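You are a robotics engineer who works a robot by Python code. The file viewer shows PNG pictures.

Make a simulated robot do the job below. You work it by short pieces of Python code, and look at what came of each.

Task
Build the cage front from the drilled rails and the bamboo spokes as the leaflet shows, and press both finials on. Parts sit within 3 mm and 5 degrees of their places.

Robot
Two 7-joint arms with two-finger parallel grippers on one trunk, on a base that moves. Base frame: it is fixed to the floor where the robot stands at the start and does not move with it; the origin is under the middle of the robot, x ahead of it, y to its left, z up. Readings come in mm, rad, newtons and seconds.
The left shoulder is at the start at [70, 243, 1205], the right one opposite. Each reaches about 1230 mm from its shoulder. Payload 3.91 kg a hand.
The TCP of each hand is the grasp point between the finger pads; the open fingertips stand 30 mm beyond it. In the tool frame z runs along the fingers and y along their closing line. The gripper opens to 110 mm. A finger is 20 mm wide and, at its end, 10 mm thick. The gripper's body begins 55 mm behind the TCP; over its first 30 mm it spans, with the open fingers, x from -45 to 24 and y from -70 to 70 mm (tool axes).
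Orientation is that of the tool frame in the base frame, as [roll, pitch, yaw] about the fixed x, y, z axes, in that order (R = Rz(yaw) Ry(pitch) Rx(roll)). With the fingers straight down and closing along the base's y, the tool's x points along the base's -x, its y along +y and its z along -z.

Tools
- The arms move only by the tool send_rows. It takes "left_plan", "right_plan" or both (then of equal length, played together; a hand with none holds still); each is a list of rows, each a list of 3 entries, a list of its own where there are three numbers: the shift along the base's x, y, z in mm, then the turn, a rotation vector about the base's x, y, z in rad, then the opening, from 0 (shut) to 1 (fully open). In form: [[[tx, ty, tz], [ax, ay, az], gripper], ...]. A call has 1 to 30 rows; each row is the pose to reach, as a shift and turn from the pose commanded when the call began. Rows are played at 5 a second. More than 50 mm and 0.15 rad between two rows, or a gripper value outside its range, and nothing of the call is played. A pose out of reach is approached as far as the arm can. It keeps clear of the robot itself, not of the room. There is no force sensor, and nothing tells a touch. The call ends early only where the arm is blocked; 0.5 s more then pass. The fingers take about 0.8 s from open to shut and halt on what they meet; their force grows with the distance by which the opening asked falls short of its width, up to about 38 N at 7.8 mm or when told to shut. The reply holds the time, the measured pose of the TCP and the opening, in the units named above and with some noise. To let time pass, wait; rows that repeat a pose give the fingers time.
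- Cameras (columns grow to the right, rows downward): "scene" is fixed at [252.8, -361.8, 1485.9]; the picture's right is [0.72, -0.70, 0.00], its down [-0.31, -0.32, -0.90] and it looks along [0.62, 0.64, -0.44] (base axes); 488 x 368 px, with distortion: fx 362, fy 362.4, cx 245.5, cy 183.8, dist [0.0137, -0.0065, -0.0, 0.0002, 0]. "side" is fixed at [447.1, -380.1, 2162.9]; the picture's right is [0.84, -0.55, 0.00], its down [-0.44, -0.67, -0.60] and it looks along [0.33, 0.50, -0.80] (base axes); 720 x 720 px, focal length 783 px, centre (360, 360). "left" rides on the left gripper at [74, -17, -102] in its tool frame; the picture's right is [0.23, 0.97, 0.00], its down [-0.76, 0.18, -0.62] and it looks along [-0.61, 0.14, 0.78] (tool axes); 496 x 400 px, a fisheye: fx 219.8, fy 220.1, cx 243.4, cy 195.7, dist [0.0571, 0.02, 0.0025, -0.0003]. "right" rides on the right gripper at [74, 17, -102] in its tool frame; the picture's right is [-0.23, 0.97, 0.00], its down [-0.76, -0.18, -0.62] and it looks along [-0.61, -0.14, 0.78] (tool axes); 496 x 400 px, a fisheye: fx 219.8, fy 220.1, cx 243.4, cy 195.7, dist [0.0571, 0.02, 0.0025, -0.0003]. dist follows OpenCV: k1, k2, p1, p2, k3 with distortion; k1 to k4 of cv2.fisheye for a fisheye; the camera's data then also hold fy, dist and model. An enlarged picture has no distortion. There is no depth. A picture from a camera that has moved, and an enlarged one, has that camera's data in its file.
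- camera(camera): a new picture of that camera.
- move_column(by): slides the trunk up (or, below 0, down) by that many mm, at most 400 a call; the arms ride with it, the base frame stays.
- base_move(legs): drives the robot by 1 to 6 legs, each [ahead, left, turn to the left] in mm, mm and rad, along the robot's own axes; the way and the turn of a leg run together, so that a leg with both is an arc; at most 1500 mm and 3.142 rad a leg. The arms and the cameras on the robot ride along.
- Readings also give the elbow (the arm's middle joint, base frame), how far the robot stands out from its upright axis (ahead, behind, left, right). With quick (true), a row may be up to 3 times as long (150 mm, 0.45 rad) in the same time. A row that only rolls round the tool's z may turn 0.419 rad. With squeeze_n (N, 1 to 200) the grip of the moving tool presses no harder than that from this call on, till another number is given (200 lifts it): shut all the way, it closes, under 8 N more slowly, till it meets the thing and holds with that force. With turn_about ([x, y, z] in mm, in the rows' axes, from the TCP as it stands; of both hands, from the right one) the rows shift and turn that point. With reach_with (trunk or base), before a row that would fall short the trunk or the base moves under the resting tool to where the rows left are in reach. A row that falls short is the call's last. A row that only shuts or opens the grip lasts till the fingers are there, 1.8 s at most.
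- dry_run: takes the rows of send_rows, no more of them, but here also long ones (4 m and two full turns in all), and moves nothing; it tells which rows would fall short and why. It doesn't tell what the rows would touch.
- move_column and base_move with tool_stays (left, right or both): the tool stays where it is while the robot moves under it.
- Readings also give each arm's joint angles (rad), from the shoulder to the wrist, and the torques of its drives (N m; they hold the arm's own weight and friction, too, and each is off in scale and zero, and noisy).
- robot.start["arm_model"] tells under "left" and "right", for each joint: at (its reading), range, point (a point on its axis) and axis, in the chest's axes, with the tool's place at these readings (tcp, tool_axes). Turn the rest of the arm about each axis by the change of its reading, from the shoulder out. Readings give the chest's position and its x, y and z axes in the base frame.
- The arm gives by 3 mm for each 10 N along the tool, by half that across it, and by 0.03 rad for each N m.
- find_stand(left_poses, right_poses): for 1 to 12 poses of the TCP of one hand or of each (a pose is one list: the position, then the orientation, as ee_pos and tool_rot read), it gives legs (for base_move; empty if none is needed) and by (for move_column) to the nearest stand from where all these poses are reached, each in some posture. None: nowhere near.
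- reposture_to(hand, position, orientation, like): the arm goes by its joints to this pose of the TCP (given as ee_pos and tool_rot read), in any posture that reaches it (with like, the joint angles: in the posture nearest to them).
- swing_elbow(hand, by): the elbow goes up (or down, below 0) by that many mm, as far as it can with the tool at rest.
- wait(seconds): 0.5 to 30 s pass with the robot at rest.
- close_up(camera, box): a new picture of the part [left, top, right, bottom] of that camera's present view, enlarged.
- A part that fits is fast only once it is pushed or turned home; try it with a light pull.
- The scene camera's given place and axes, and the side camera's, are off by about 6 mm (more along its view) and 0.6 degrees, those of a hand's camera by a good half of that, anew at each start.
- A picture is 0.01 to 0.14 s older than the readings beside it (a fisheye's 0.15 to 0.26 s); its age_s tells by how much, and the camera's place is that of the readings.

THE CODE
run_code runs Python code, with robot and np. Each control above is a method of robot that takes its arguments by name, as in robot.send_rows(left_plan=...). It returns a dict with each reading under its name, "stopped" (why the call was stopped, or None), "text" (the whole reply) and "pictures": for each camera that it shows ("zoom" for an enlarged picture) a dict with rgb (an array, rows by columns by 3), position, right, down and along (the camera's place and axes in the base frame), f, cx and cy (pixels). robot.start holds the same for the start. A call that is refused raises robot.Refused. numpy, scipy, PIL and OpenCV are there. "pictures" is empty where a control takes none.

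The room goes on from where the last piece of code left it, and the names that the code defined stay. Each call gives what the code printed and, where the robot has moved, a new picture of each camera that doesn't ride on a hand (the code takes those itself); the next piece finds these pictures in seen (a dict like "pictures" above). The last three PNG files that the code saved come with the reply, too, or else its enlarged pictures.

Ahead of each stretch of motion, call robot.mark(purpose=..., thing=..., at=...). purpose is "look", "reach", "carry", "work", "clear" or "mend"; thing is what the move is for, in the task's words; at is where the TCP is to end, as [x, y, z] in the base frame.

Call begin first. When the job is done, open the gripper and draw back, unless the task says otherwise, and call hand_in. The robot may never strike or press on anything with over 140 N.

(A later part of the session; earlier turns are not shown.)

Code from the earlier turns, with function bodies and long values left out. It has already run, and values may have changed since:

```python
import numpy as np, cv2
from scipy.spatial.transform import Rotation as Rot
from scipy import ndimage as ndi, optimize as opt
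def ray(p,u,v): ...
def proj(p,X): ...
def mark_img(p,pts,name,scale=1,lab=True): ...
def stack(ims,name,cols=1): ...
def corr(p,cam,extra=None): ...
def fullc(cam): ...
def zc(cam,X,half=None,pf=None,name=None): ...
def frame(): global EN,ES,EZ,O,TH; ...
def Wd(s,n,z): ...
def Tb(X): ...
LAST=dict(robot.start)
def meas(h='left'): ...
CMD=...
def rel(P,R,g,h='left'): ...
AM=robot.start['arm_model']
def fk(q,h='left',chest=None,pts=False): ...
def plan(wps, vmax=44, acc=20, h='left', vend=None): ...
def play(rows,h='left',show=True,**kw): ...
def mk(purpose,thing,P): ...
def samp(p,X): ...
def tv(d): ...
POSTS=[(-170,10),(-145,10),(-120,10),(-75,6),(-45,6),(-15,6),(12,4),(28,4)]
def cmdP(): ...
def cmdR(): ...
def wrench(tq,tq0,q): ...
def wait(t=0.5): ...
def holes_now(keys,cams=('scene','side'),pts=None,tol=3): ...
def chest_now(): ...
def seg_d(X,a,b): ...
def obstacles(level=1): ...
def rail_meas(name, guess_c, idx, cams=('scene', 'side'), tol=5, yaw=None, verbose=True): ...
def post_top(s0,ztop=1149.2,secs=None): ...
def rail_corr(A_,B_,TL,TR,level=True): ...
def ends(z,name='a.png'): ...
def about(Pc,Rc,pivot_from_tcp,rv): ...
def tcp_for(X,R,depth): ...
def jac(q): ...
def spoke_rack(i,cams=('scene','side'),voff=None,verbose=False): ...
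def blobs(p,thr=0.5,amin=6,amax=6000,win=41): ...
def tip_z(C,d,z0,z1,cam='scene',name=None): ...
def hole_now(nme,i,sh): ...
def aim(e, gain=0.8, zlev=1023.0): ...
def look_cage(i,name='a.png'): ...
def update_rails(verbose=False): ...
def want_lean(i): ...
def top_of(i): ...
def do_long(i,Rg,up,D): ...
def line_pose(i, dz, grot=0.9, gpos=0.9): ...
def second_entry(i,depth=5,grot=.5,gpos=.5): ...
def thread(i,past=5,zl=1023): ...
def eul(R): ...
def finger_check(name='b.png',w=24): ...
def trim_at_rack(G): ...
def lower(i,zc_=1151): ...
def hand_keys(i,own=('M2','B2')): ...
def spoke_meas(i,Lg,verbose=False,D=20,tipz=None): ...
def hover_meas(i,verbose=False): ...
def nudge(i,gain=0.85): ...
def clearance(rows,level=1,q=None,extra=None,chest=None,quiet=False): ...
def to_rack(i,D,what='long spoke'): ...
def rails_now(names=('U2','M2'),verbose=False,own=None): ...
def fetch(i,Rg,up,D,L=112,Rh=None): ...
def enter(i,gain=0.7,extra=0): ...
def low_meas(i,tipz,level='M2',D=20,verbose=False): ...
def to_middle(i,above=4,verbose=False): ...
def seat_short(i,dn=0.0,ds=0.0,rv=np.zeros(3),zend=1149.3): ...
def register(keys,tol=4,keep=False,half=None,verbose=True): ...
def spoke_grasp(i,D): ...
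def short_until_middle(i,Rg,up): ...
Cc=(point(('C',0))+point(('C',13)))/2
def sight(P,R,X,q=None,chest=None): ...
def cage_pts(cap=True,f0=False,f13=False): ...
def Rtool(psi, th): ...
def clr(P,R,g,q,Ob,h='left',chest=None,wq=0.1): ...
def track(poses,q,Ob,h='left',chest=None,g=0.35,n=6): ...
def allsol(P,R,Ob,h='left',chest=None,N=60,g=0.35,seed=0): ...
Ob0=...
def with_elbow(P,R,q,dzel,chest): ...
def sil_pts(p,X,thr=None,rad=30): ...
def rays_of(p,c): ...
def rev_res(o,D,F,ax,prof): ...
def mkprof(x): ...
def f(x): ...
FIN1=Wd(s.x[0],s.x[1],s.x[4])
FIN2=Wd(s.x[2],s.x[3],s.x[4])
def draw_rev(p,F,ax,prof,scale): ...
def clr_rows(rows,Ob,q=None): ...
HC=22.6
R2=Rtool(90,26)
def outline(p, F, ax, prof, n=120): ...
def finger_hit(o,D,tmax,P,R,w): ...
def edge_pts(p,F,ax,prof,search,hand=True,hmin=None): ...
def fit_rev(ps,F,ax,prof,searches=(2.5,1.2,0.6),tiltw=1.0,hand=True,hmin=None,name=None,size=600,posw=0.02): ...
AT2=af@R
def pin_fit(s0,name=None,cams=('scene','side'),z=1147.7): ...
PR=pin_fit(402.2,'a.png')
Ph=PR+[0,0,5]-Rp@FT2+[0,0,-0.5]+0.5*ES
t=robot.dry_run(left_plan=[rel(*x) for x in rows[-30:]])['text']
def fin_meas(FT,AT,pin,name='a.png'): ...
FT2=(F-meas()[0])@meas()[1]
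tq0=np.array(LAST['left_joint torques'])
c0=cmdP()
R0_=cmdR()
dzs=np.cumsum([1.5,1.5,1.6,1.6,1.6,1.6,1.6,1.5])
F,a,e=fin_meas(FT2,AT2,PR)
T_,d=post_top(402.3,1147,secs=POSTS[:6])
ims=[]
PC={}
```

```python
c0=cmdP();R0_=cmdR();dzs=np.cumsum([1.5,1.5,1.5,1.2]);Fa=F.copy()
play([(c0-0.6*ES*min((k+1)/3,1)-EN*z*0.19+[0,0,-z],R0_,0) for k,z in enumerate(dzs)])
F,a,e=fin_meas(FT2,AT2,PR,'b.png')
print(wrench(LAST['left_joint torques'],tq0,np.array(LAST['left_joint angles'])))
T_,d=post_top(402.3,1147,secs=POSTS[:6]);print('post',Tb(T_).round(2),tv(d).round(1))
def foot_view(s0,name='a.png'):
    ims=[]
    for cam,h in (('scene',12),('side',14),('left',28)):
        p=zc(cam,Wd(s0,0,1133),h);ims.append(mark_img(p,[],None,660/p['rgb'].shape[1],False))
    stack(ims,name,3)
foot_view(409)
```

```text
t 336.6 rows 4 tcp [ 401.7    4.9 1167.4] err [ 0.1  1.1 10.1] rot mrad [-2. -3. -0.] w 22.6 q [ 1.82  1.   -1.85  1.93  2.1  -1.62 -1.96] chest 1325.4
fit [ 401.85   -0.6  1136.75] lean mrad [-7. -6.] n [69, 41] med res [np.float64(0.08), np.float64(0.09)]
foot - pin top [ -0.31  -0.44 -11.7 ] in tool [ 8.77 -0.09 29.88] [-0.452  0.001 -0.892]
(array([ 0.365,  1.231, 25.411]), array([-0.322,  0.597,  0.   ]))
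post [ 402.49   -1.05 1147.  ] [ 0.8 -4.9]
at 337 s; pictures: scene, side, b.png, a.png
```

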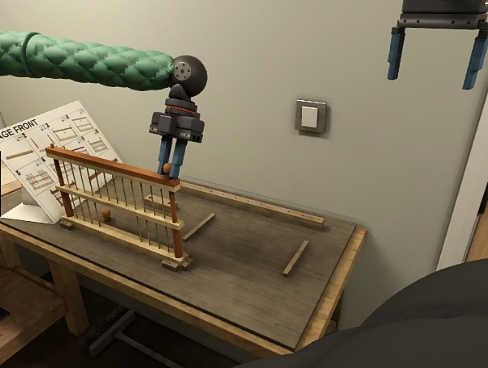

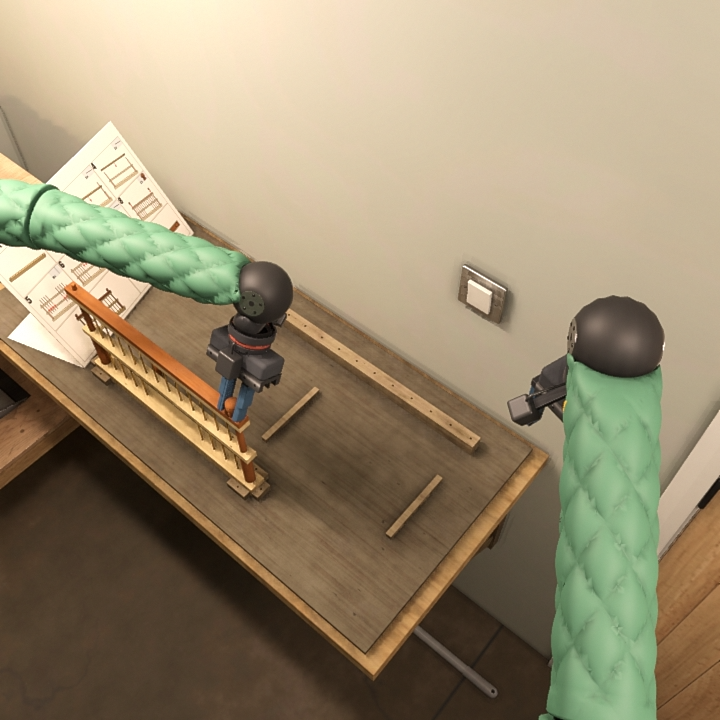

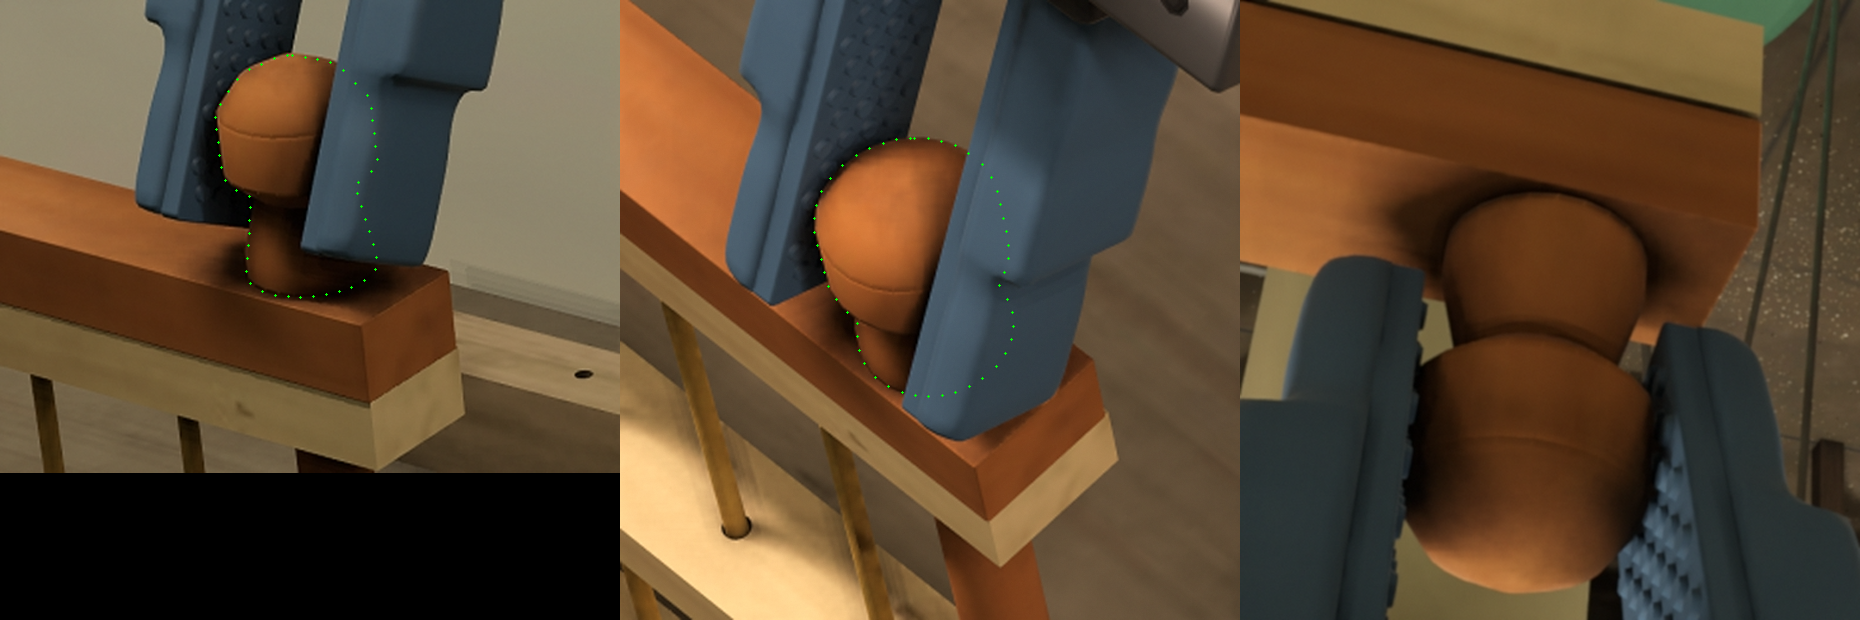

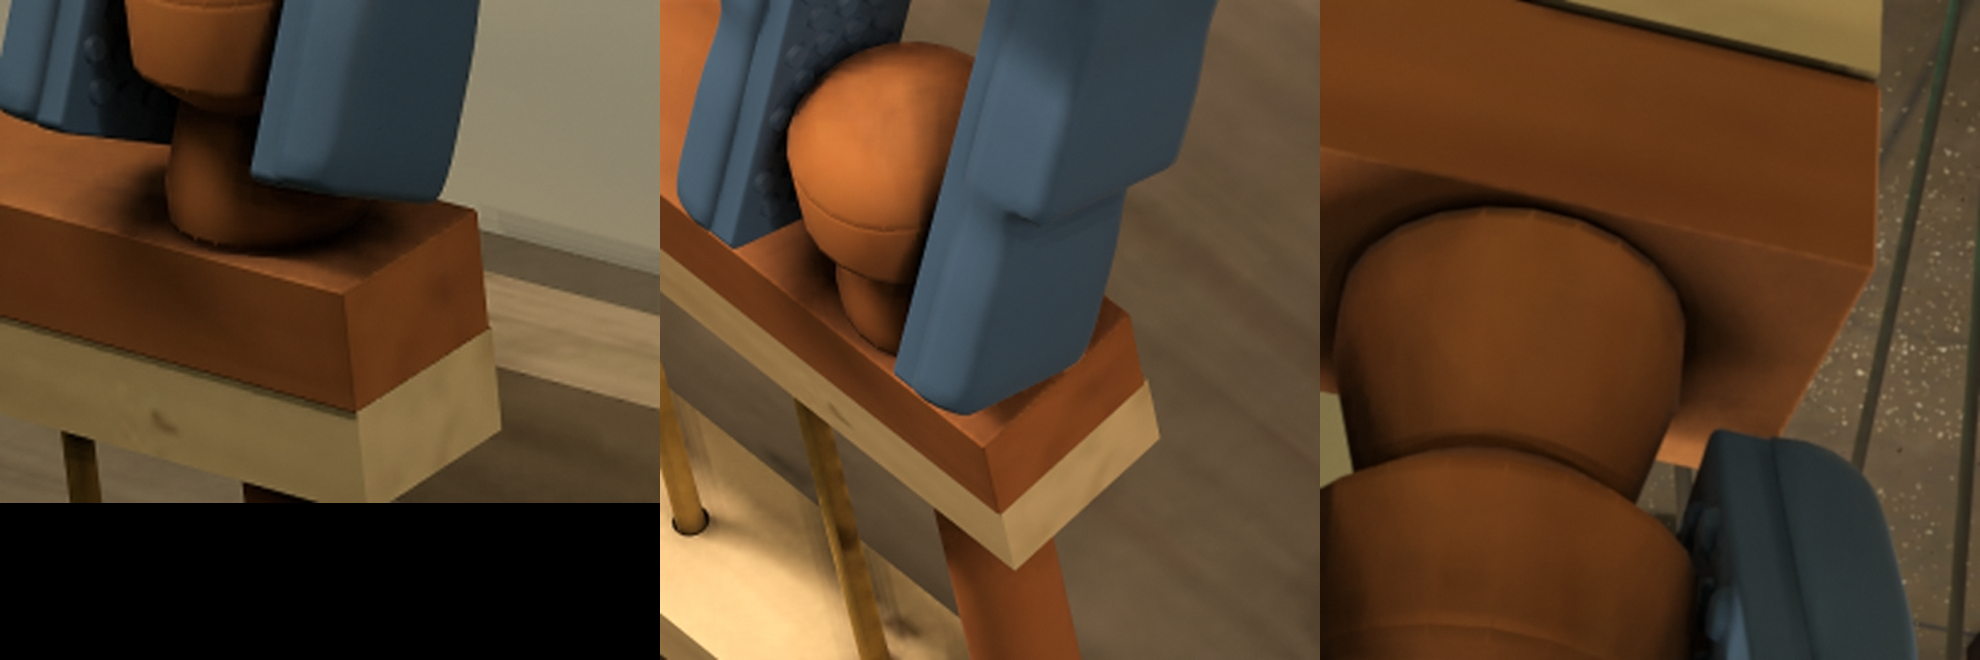

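```python
def sweep(s0,n0,z0,w=50,hgt=50,res=0.25,zs=np.arange(-2.5,2.6,0.25),halfs=(26,30)):
    X=Wd(s0,n0,z0);ps=[zc(c,X,h) for c,h in zip(('scene','side'),halfs)];sc=[]
    for dz in zs:
        g=Wd(s0,n0,z0+dz)+np.arange(-w/2,w/2,res)[None,:,None]*ES+np.arange(-hgt/2,hgt/2,res)[:,None,None]*EN
        A=[]
        for p in ps:
            a=np.log(np.nan_to_num(samp(p,g),nan=80).mean(2)+5);a=ndi.gaussian_filter(a,2.5)-ndi.gaussian_filter(a,10);A.append((a-a.mean())/a.std())
        sc.append((A[0]*A[1]).mean())
    sc=np.array(sc);k=sc.argmax();d=0 if k in(0,len(zs)-1) else 0.5*(sc[k-1]-sc[k+1])/(sc[k-1]-2*sc[k]+sc[k+1])
    return round(z0+zs[k]+d*(zs[1]-zs[0]),2),round(sc[k],2)
for s_,n_ in ((583,37),(560,60),(620,20),(540,0)): print('table',s_,n_,sweep(s_,n_,897))
for s_ in (340,300,260): print('cap',s_,sweep(s_,0,1135.5,w=40,hgt=15))
pc=[zc(c,Wd(420,-11,1130),h) for c,h in (('scene',8),('side',9))]
stack([mark_img(p,[proj(p,Wd(420,-11.3,z)) for z in (1135.7,1122.7)],None,900/p['rgb'].shape[1],False) for p in pc],'a.png',2)
```

```text
table 583 37 (np.float64(897.31), np.float32(0.99))
table 560 60 (np.float64(897.44), np.float32(0.97))
table 620 20 (np.float64(897.34), np.float32(0.99))
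table 540 0 (np.float64(897.37), np.float32(0.99))
cap 340 (np.float64(1136.52), np.float32(0.94))
cap 300 (np.float64(1136.29), np.float32(0.97))
cap 260 (np.float64(1136.45), np.float32(0.95))
at 337 s; pictures: a.png
```

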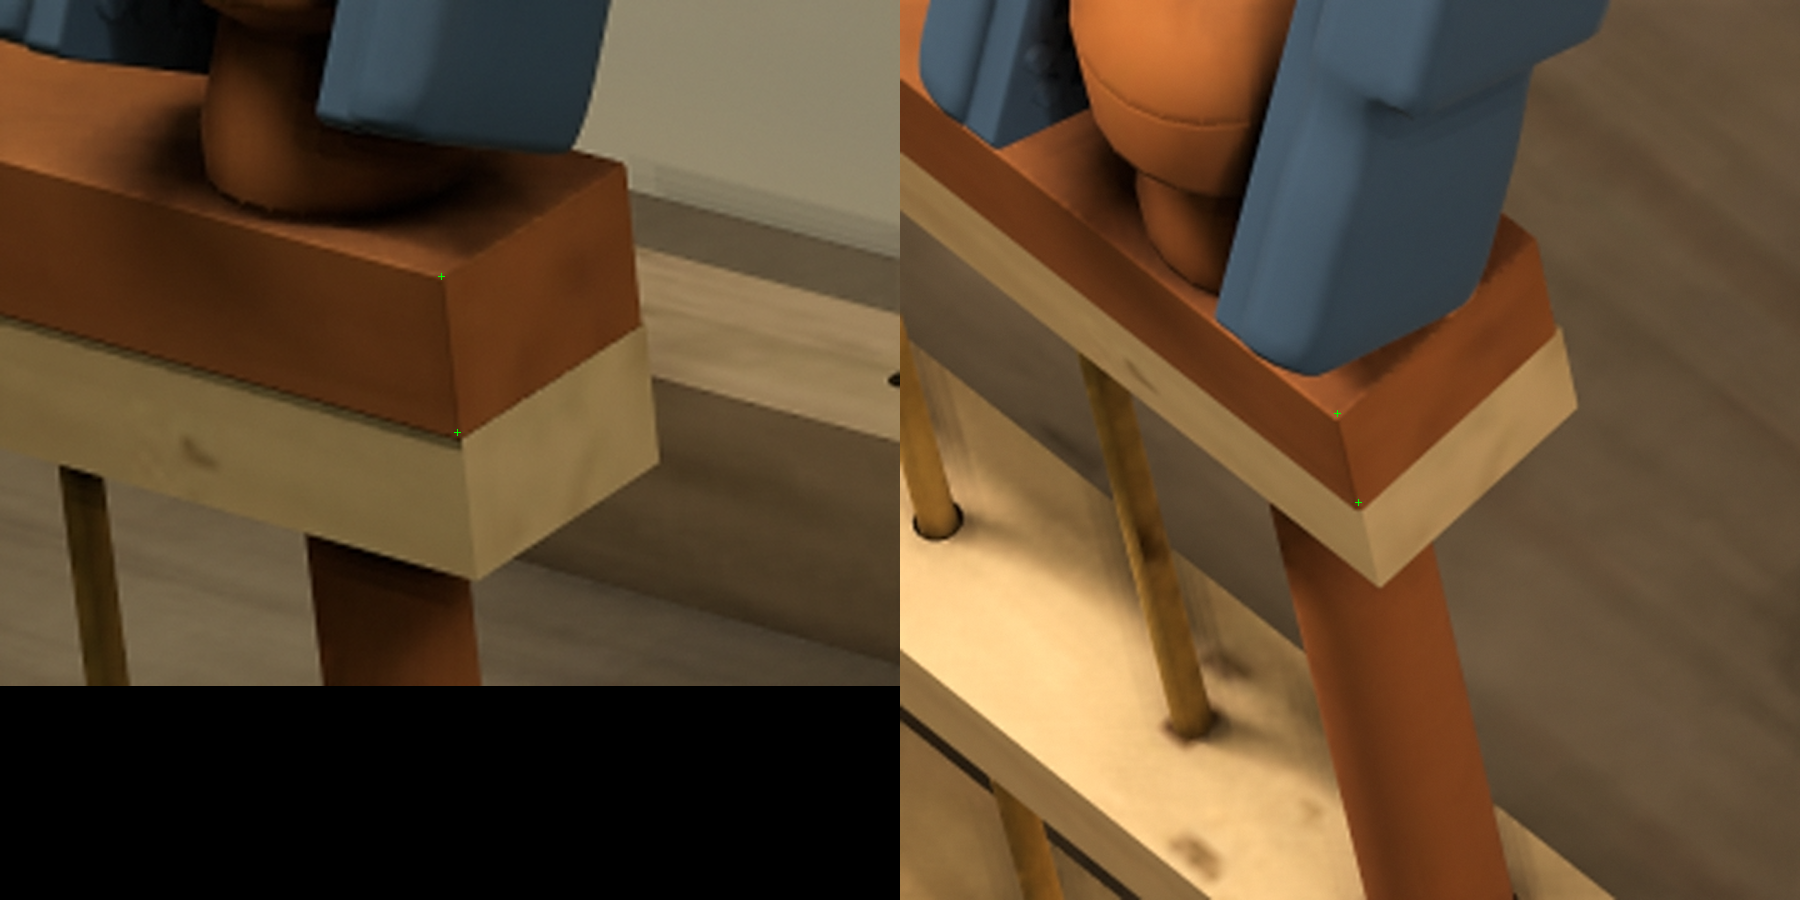

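```python
FT2=(F-meas()[0])@meas()[1]
def end_shot(s0):
    return [zc(c,Wd(s0,0,z),h) for c,z,h in (('scene',1138,22),('scene',1018,14),('scene',925,14))]
before=end_shot(405)
c0=cmdP();R0_=cmdR();dzs=np.cumsum([3,3.3,3,1.8,1.4,0.8])
play([(c0+(1.7*EN+0.5*ES)*min(z/9.7,1)+[0,0,z],R0_,0) for z in dzs])
F,a,e=fin_meas(FT2,AT2,PR,'b.png')
print(wrench(LAST['left_joint torques'],tq0,np.array(LAST['left_joint angles'])))
after=end_shot(405)
stack([mark_img(p,[],None,600/p['rgb'].shape[1],False) for p in before+after],'a.png',3)
```

```text
t 338.1 rows 6 tcp [ 402.7    6.2 1171.1] err [0.6 0.7 0.5] rot mrad [-1.  1.  0.] w 22.4 q [ 1.82  1.   -1.84  1.94  2.1  -1.63 -1.94] chest 1325.0
fit [ 401.97   -0.71 1141.06] lean mrad [-10.  -7.] n [64, 40] med res [np.float64(0.12), np.float64(0.07)]
foot - pin top [-0.19 -0.55 -7.38] in tool [ 7.24 -0.84 29.95] [-0.452 -0.007 -0.892]
(array([ 1.527, -0.572, -1.771]), array([ 0.025,  0.352, -0.119]))
at 338 s; pictures: scene, side, b.png, a.png
```

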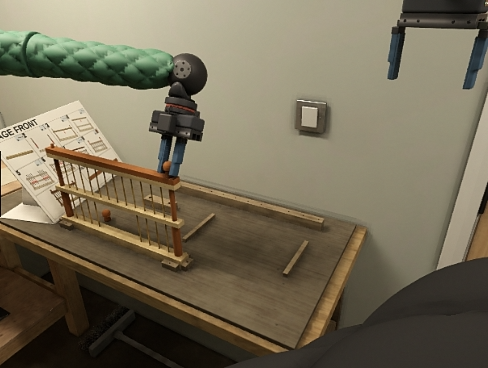

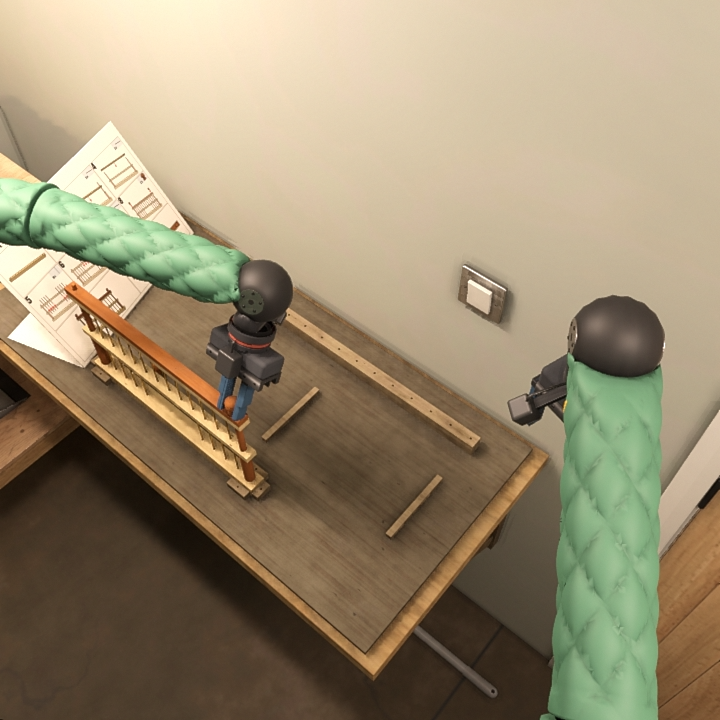

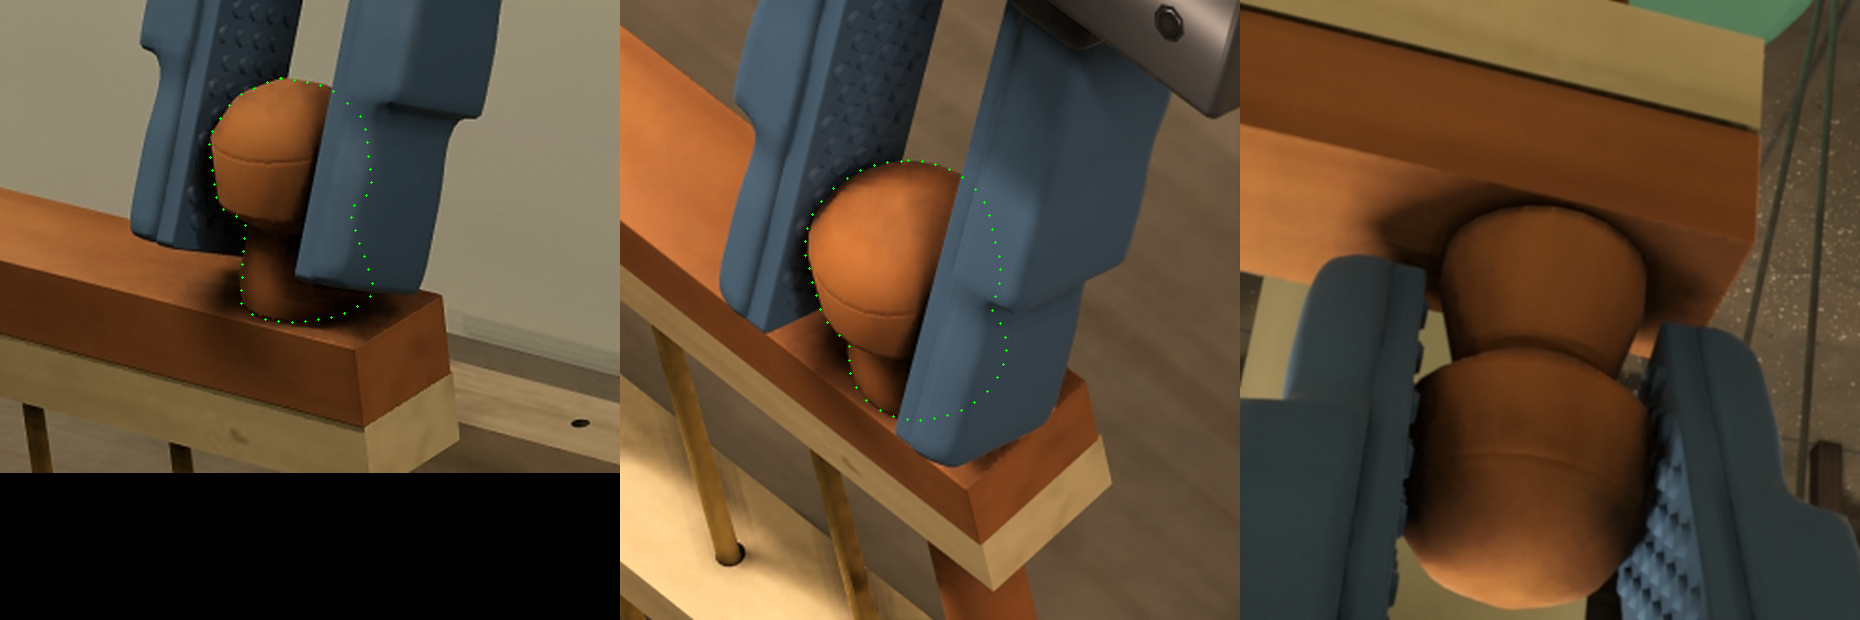

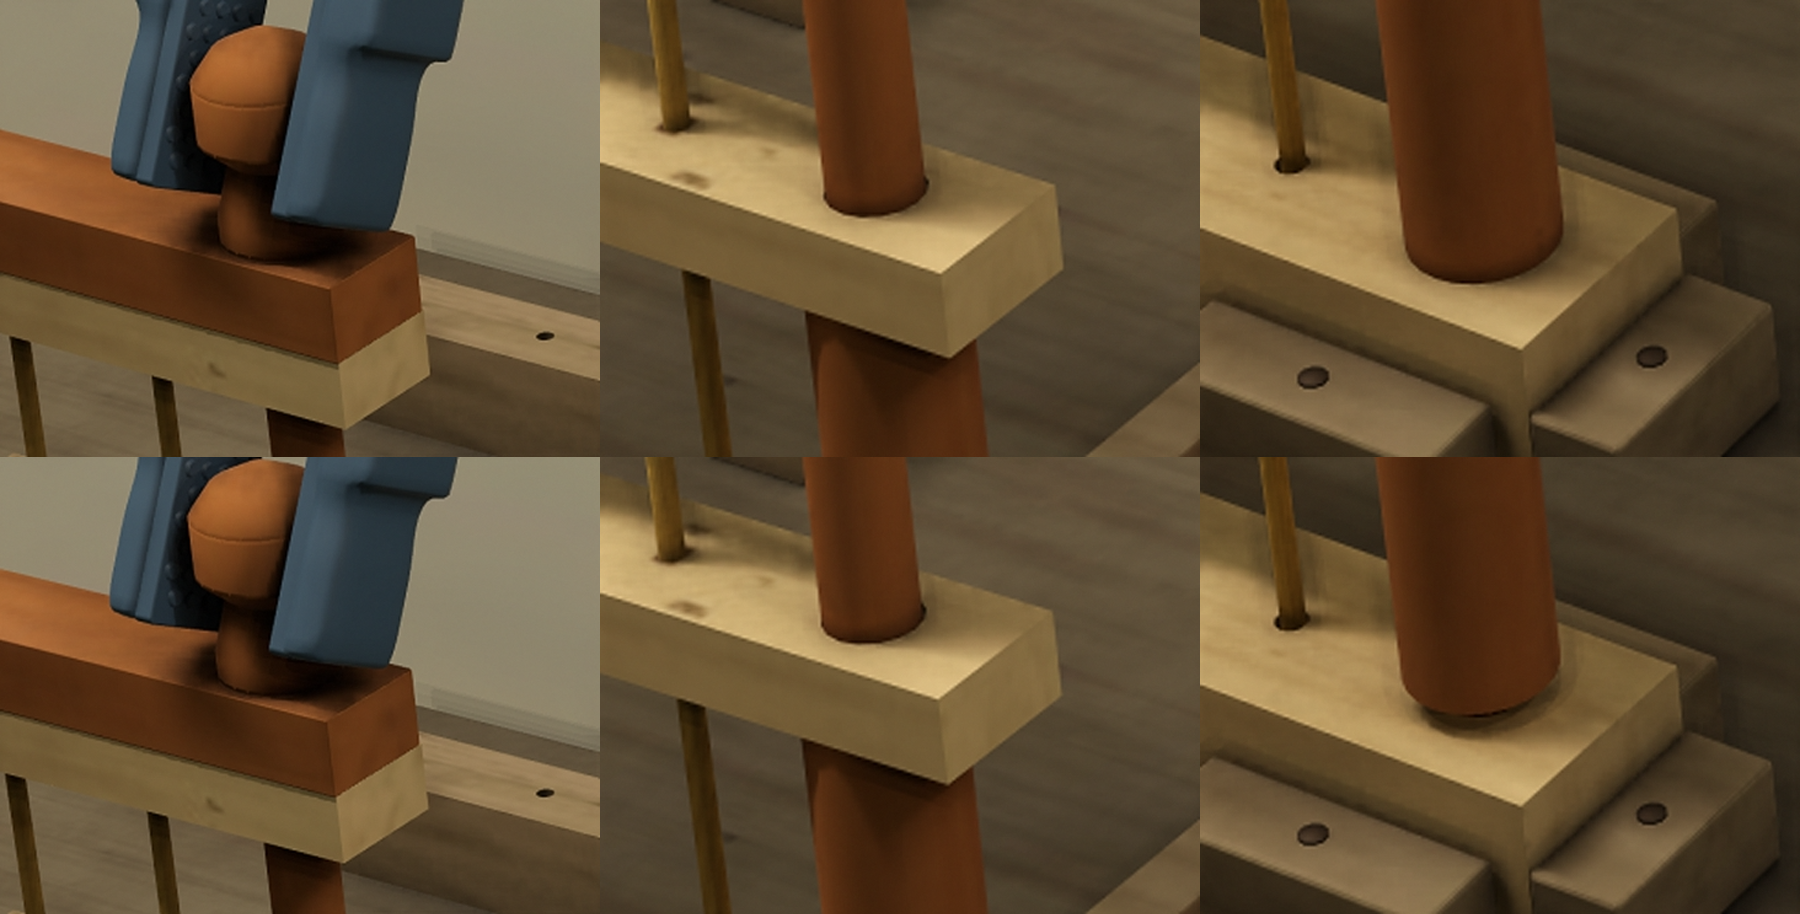

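```python
c0=cmdP();R0_=cmdR();dzs=np.cumsum([1.4,1.6,1.6,1.3,1.0])
play([(c0+0.2*EN*min(z/3,1)+[0,0,-z],R0_,0) for z in dzs])
F,a,e=fin_meas(FT2,AT2,PR,'b.png')
print(wrench(LAST['left_joint torques'],tq0,np.array(LAST['left_joint angles'])))
after=end_shot(405)
stack([mark_img(p,[],None,600/p['rgb'].shape[1],False) for p in before+after],'a.png',3)
```

```text
t 339.2 rows 5 tcp [ 401.8    6.5 1166.8] err [-0.3  0.9  3.1] rot mrad [-4. -1.  1.] w 22.4 q [ 1.81  1.   -1.84  1.93  2.1  -1.63 -1.95] chest 1325.1
fit [ 402.06   -0.41 1137.24] lean mrad [-18.  -7.] n [69, 44] med res [np.float64(0.11), np.float64(0.09)]
foot - pin top [ -0.09  -0.26 -11.21] in tool [ 7.04  0.12 29.55] [-0.455 -0.013 -0.891]
(array([0.501, 0.786, 4.804]), array([-0.292,  0.487,  0.065]))
at 339 s; pictures: scene, side, b.png, a.png
```

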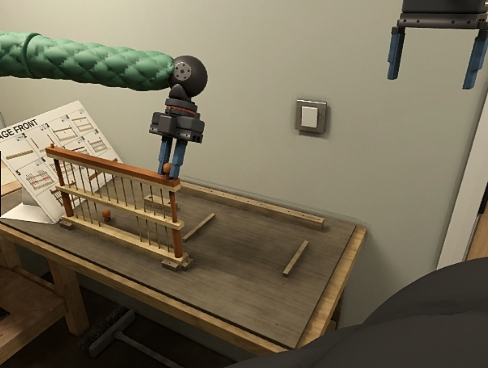

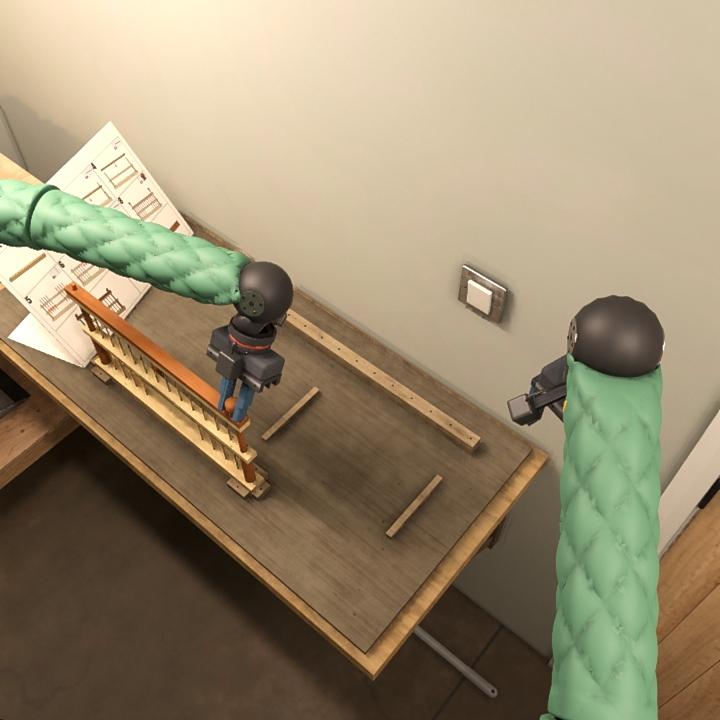

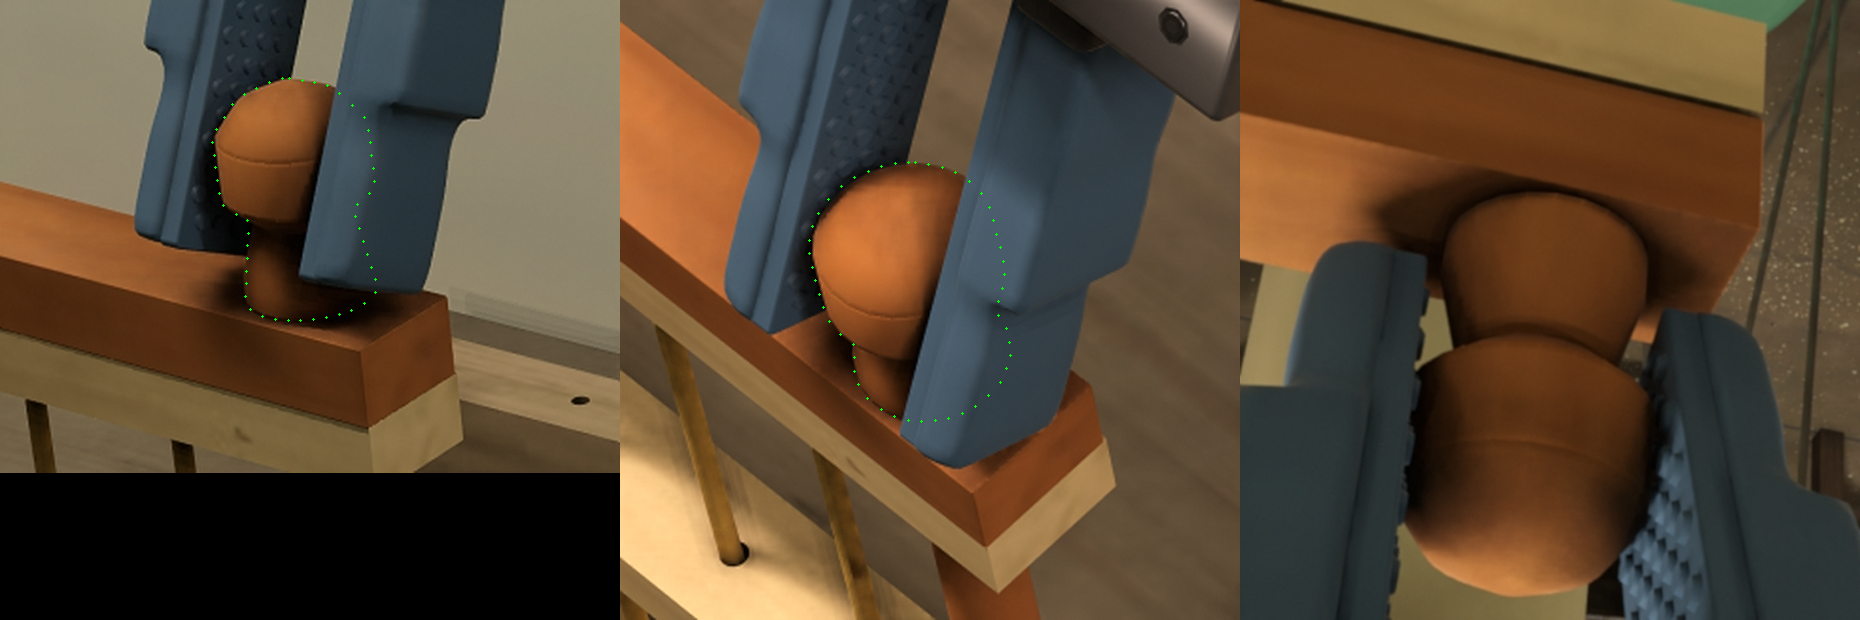

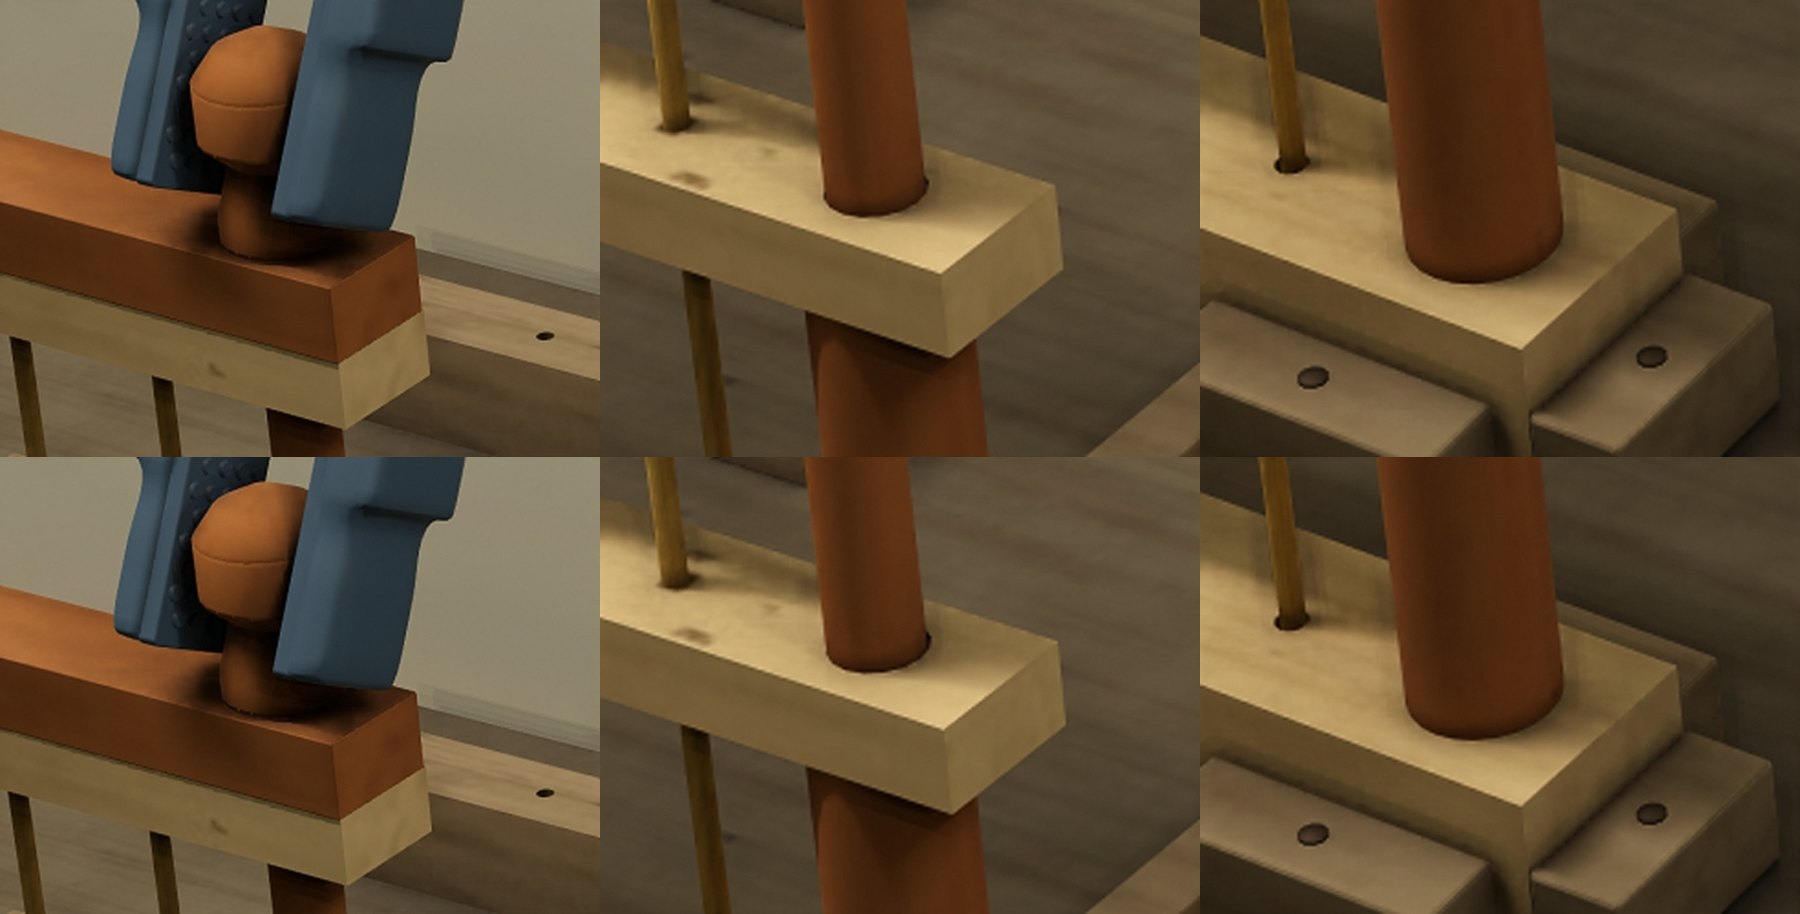

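```python
pf=fullc('side')
def on_z(u,v,z,p=None):
    o,d=ray(p or corr(pf,'side'),u,v);return Tb(o+d*(z-o[2])/d[2])
print([on_z(u,v,922).round(0) for u,v in ((214,337),(224,326),(266,354),(256,365))])
print('leaflet',[on_z(u,v,897).round(0) for u,v in ((86,366),(193,233))])
blk=np.array([Wd(s_,n_,925) for s_ in np.arange(120,235,8) for n_ in np.arange(180,222,8)])
Ob=cage_pts(f13=True)
qn=np.array(LAST['left_joint angles'])
for psi,th in ((90,34),(90,38),(90,42),(80,38),(80,42),(70,38)):
    R=Rtool(psi,th);P=FIN1+[0,0,HC]-R@[0.5,0,13]
    q,o,pp=track([(Wd(300,60,1200),R2),(P+[0,0,130]+70*EN,R),(P,R)],qn,Ob,n=4)
    cam=np.array([P+R@[x,y,z] for x in(55,95) for y in(-35,2) for z in(-122,-84)])
    print(psi,th,o.round(1),q.round(2),Tb(pp[3]).round(0),'cam',np.array([Tb(c) for c in cam]).min(0).round(0),np.array([Tb(c) for c in cam]).max(0).round(0))
```

```text
[array([117., 175., 922.]), array([111., 208., 922.]), array([227., 213., 922.]), array([232., 181., 922.])]
leaflet [array([-41., -33., 897.]), array([-161.,  365.,  897.])]
90 34 [ -5.4  51.9 141.2  36.2   0.    0.4] [ 1.57  1.26 -2.01  1.58  1.9  -1.63 -2.59] [-150. -214. 1302.] cam [ 45. 162. 948.] [  82.  216. 1002.]
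90 38 [ -4.7  57.6 145.2  35.7   0.    0.3] [ 1.56  1.24 -2.01  1.54  1.94 -1.68 -2.61] [-142. -204. 1300.] cam [ 45. 165. 939.] [ 82. 220. 993.]
90 42 [ -4.5  63.3 148.3  35.3   0.    0.3] [ 1.54  1.21 -2.01  1.51  1.98 -1.73 -2.62] [-134. -195. 1296.] cam [ 45. 168. 929.] [ 82. 223. 984.]
80 38 [ -7.   53.4 143.5  29.8   0.    0.3] [ 1.57  1.22 -2.02  1.56  1.86 -1.72 -2.72] [-136. -196. 1301.] cam [ 64. 163. 939.] [110. 224. 993.]
80 42 [ -5.9  59.1 145.5  29.3   0.    0.2] [ 1.55  1.19 -2.02  1.53  1.89 -1.77 -2.73] [-127. -187. 1298.] cam [ 64. 166. 929.] [110. 227. 984.]
70 38 [-10.2  49.  138.1  24.7   0.    0.2] [ 1.58  1.2  -2.03  1.59  1.77 -1.74 -2.84] [-131. -191. 1303.] cam [ 83. 158. 939.] [136. 222. 993.]
at 339 s; pictures: none, as the robot has not moved
```

```python
def sim_rows(rows,q,h='left',chest=None,sub=2):
    # small-step least-norm tracking
    chest=chest or chest_now();q=np.array(q,float);rg=np.array(AM[h]['range']);out=[]
    P0,R0=fk(q,h,chest)
    for P,R,g in rows:
        for it in range(6):
            p,r,pp,jj=fk(q,h,chest,True);e=np.concatenate([(P-p)/1000,Rot.from_matrix(R@r.T).as_rotvec()])*(1/(4-it) if it<3 else 1)
            J=np.array([np.concatenate([np.cross(a,(p-p_)/1000),a]) for a,p_ in zip(jj,pp)]).T
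            dq=np.linalg.pinv(J)@e;bad=(q+dq<rg[:,0]+.02)|(q+dq>rg[:,1]-.02)
            if bad.any(): J2=J.copy();J2[:,bad]=0;dq=np.linalg.pinv(J2)@e
            q=q+dq
        out.append(q.copy())
    return out
def clr_q(q,g,Ob):
    P,R,pp,_=fk(q,chest=chest_now(),pts=True)
    return clr(P,R,g,q,Ob)[1],pp
R1f=Rtool(88,38);G1=FIN1+[0,0,HC]-R1f@[0.5,0,13]
c0=cmdP();Rc=cmdR();sv=CMD['left'];W0=c0-Rc[:,2]*58;CMD['left']=[W0,Rc,44/110]
rowsF=plan([(G1+[0,0,200]+75*EN+20*ES,R1f,44/110,80),(G1-R1f[:,2]*55,R1f,44/110,12),(G1,R1f,44/110,0,13)])
CMD['left']=sv
q0=sim_rows([(W0,Rc,0)]*2,qn)[-1]
for de in (0,60,100,140,180):
    qs,el=with_elbow(W0,Rc,q0,de,chest_now()) if de else (q0,fk(q0,chest=chest_now(),pts=True)[2][3])
    Q=sim_rows(rowsF,qs);o,pp=clr_q(Q[-1],44/110,Ob)
    print(de,'start',qs.round(2),Tb(el).round(0),'end',Q[-1].round(2),Tb(pp[3]).round(0),o[:4].round(0),'min q3',min(q[2] for q in Q).round(2))
for de in (40,80,120):
    Q=sim_rows(rowsF,q0);qs,el=with_elbow(G1,R1f,Q[-1],de,chest_now());print('at grasp',de,qs.round(2),Tb(el).round(0),clr_q(qs,0.4,Ob)[0][:4].round(0))
```

```text
0 start [ 1.86  0.98 -1.81  1.86  2.15 -1.7  -1.97] [ -41. -118. 1404.] end [ 1.55  1.23 -2.    1.55  1.92 -1.69 -2.63] [-141. -203. 1299.] [ -5.  57. 146.  35.] min q3 -2.0
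60 start [ 2.05  0.93 -2.07  1.86  2.23 -1.6  -2.04] [ -30. -126. 1464.] end [ 1.75  1.19 -2.27  1.55  2.   -1.61 -2.66] [-129. -188. 1334.] [  8.  57. 146.  35.] min q3 -2.27
100 start [ 2.17  0.89 -2.23  1.86  2.29 -1.53 -2.1 ] [ -17. -133. 1504.] end [ 1.85  1.15 -2.44  1.55  2.06 -1.55 -2.69] [-117. -177. 1358.] [ 18.  57. 146.  35.] min q3 -2.44
140 start [ 2.27  0.83 -2.38  1.86  2.36 -1.46 -2.16] [   1. -140. 1544.] end [ 1.92  1.11 -2.55  1.55  2.11 -1.51 -2.71] [-106. -169. 1377.] [ 26.  57. 146.  35.] min q3 -2.55
180 start [ 2.35  0.76 -2.51  1.86  2.44 -1.39 -2.24] [  25. -149. 1584.] end [ 1.92  1.11 -2.55  1.55  2.11 -1.51 -2.71] [-106. -169. 1377.] [ 26.  57. 146.  35.] min q3 -2.55
at grasp 40 [ 1.77  1.18 -2.31  1.55  2.01 -1.6  -2.67] [-127. -186. 1339.] [ 10.  57. 146.  35.]
at grasp 80 [ 1.92  1.11 -2.56  1.55  2.11 -1.51 -2.72] [-105. -168. 1379.] [ 27.  57. 146.  35.]
at grasp 120 [ 1.93  1.1  -2.57  1.55  2.12 -1.5  -2.72] [-104. -167. 1380.] [ 28.  57. 146.  35.]
at 339 s; pictures: none, as the robot has not moved
```

```python
R1f=Rtool(80,38);G1=FIN1+[0,0,HC]-R1f@[-0.5,0,13];Gp=G1-R1f[:,2]*60+[0,0,30]
c0=cmdP();Rc=cmdR()
rows0=[(c0+[0,0,2.2],Rc,0),(c0+[0,0,2.2],Rc,42/110)]
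sv=CMD['left'];CMD['left']=list(rows0[-1])
rowsF=plan([(c0-Rc[:,2]*72,Rc,44/110,25,30),(G1+[0,0,215]+75*EN+45*ES,R1f,44/110,90),(Gp,R1f,44/110,0,36)],acc=16)
CMD['left']=sv
Q=sim_rows(rowsF,qn);O=np.array([clr_q(q,0.4,Ob)[0] for q in Q])
print(np.c_[np.array([Tb(r[0]) for r in rowsF]).round(0),O[:,:4].round(0)])
t=robot.dry_run(left_plan=[rel(*x) for x in rowsF])['text'];print(t)
assert 'every row' in t and O[:,0].min()>30 and O[3:,1:4].min()>20
mk('clear','finial',c0-Rc[:,2]*72);play(rows0)
mk('reach','finial',G1);play(rowsF)
print('elbow',Tb(LAST['left_elbow']).round(0))
rowsG=plan([(G1-R1f[:,2]*25,R1f,44/110,15,20),(G1,R1f,44/110,0,10)],acc=10)
qp=np.array(LAST['left_joint angles'])
for de in (0,60,90,120):
    qs,el=with_elbow(Gp,R1f,qp,de,chest_now()) if de else (qp,None)
    Q=sim_rows(rowsG,qs);o,pp=clr_q(Q[-1],0.4,Ob);print(de,qs.round(2),'end',Q[-1].round(2),o[:4].round(0))
```

```text
Traceback (most recent call last):
  File "code130", line 8, in <module>
    print(np.c_[np.array([Tb(r[0]) for r in rowsF]).round(0),O[:,:4].round(0)])
                          ~~^^^^^^
  File "code11", line 7, in Tb
    def Tb(X): d=np.asarray(X)-O;return np.array([d@ES,d@EN,d@EZ])
                 ~~~~~~~~~~~~~^~
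ValueError: operands could not be broadcast together with shapes (3,) (15,6)
at 339 s; pictures: none, as the robot has not moved
```

```python
O=Ob0[0]+10*EN-930*EZ;print(O,Tb(FIN2),Tb(Cc),Tb(PR),Tb(meas()[0]),Tb(cmdP()))
print(np.array(Tb(rowsF[-1][0])),Tb(Gp),Tb(G1))
```

```text
[530.239 667.057   0.   ] [582.769  36.783 897.728] [504.694 104.628 923.056] [ 402.157   -0.159 1148.45 ] [ 401.786    6.544 1166.8  ] [ 402.094    5.654 1163.658]
[  88.329  107.027 1007.545] [  88.329  107.027 1007.545] [ 81.915  70.648 930.265]
at 339 s; pictures: none, as the robot has not moved
```

```python
Q=sim_rows(rowsF,qn);OO=np.array([clr_q(q,0.4,Ob)[0] for q in Q])
print(np.c_[np.array([Tb(r[0]) for r in rowsF]).round(0),OO[:,:4].round(0)])
t=robot.dry_run(left_plan=[rel(*x) for x in rowsF])['text'];print(t)
assert 'every row' in t and OO[:,0].min()>30 and OO[3:,1:4].min()>20
mk('clear','finial',c0-Rc[:,2]*72);play(rows0)
mk('reach','finial',G1);play(rowsF)
print('elbow',Tb(LAST['left_elbow']).round(0))
rowsG=plan([(G1-R1f[:,2]*25,R1f,44/110,15,20),(G1,R1f,44/110,0,10)],acc=10)
qp=np.array(LAST['left_joint angles'])
for de in (0,60,90,120):
    qs,el=with_elbow(Gp,R1f,qp,de,chest_now()) if de else (qp,None)
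    Q=sim_rows(rowsG,qs);o,pp=clr_q(Q[-1],0.4,Ob);print(de,qs.round(2),'end',Q[-1].round(2),o[:4].round(0))
```

```text
[[ 402.   11. 1176.  147.   55.   93.    0.]
 [ 402.   23. 1200.  173.   82.  118.    6.]
 [ 393.   39. 1222.  199.  109.  145.   33.]
 [ 359.   55. 1215.  198.  109.  154.   34.]
 [ 319.   70. 1203.  184.  107.  170.   59.]
 [ 280.   86. 1191.  172.  117.  182.   63.]
 [ 241.  101. 1180.  161.  134.  188.   70.]
 [ 201.  116. 1168.  153.  136.  197.   79.]
 [ 164.  128. 1149.  142.  135.  202.   88.]
 [ 135.  132. 1123.  125.  127.  201.   91.]
 [ 116.  130. 1094.  105.  116.  196.   94.]
 [ 103.  122. 1061.   83.  104.  189.   84.]
 [  95.  114. 1033.   64.   97.  186.   73.]
 [  90.  109. 1015.   52.   95.  179.   69.]
 [  88.  107. 1008.   47.   96.  175.   69.]]
every row is in reach
t 340.1 rows 2 tcp [ 402.4    6.7 1166.4] err [0.3 1.  0.5] rot mrad [-6. -1.  1.] w 42.4 q [ 1.81  1.   -1.84  1.93  2.1  -1.63 -1.95] chest 1325.0
t 343.5 rows 15 tcp [  85.9  105.5 1008.6] err [-2.4 -1.5  1.1] rot mrad [-2. -2.  3.] w 44.4 q [ 1.67  1.2  -2.    1.52  1.89 -1.84 -2.72] chest 1320.5
elbow [-131. -199. 1327.]
0 [ 1.67  1.2  -2.    1.52  1.89 -1.84 -2.72] end [ 1.59  1.22 -2.04  1.57  1.86 -1.72 -2.72] [ -7.  54. 144.  30.]
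60 [ 1.94  1.12 -2.39  1.53  2.02 -1.71 -2.77] end [ 1.85  1.14 -2.42  1.57  1.99 -1.59 -2.77] [ 17.  54. 144.  30.]
90 [ 2.03  1.06 -2.56  1.53  2.09 -1.64 -2.81] end [ 1.93  1.09 -2.56  1.57  2.05 -1.53 -2.79] [ 28.  54. 144.  30.]
120 [ 2.04  1.06 -2.57  1.53  2.1  -1.64 -2.81] end [ 1.94  1.09 -2.57  1.57  2.05 -1.53 -2.8 ] [ 29.  54. 144.  30.]
at 344 s; pictures: scene, side
```

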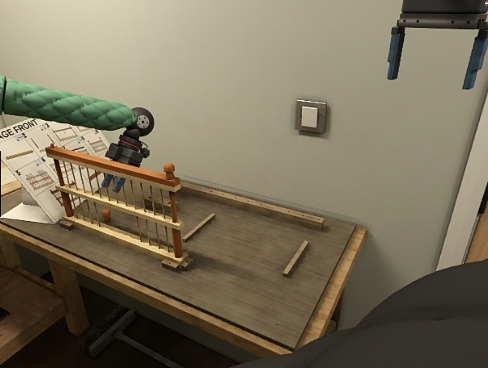

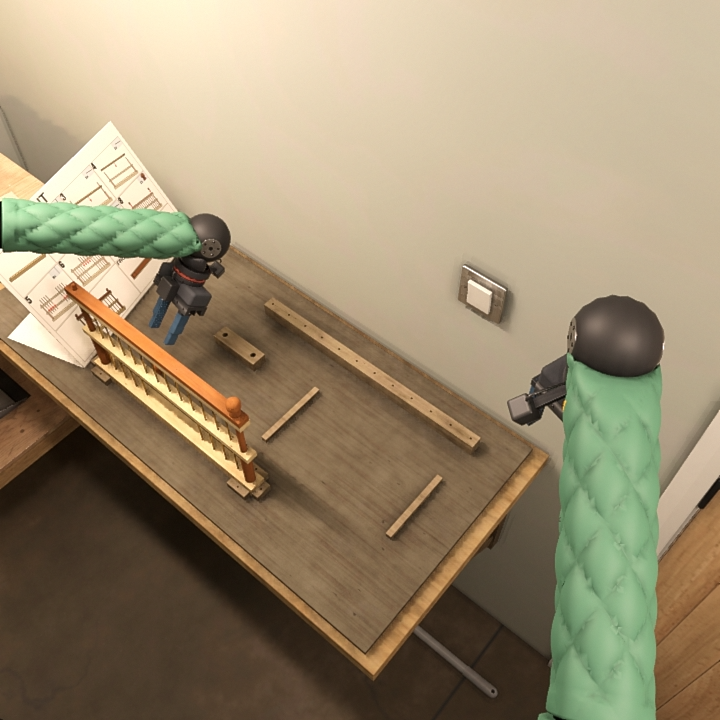

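```python
r=robot.swing_elbow(hand='left',by=85);LAST.update({k:v for k,v in r.items() if k!='pictures'})
print(r['stopped'],r['text'][:300]);qp=np.array(LAST['left_joint angles']);print(qp,Tb(LAST['left_elbow']).round(0),(Tb(meas()[0])-Tb(cmdP())).round(1),LAST['chest position'])
Q=sim_rows(rowsG,qp);o,pp=clr_q(Q[-1],0.4,Ob);print('end',Q[-1].round(2),o[:4].round(0))
print(robot.dry_run(left_plan=[rel(*x) for x in rowsG])['text'])
PL=pin_fit(0.5,'a.png',z=1148.4);print(Tb(PL))
```

```text
None time_s: 345.2
left_ee_pos: [658.7, 614.3, 1010.0]
left_tool_rot: [3.136, 0.665, 0.119]
left_width: 44.4
left_joint angles: [2.014, 1.068, -2.536, 1.517, 2.084, -1.644, -2.81]
left_joint torques: [39.0, -16.25, 14.88, -6.87, -0.11, -0.75, -0.13]
left_elbow: [334.3, 708.0, 1416.3]
right_ee_pos: [902.5
[ 2.014  1.068 -2.536  1.517  2.084 -1.644 -2.81 ] [ -96. -176. 1416.] [-0.7  0.7  2.5] [13.7, 4.0, 1325.6]
end [ 1.92  1.09 -2.55  1.56  2.04 -1.53 -2.79] [ 29.  54. 144.  30.]
every row is in reach
fit [   0.27    0.39 1136.38] lean mrad [-0. -0.] n [78, 53] med res [np.float64(0.05), np.float64(0.09)]
[   0.271    0.39  1148.377]
at 345 s; pictures: scene, side, a.png
```

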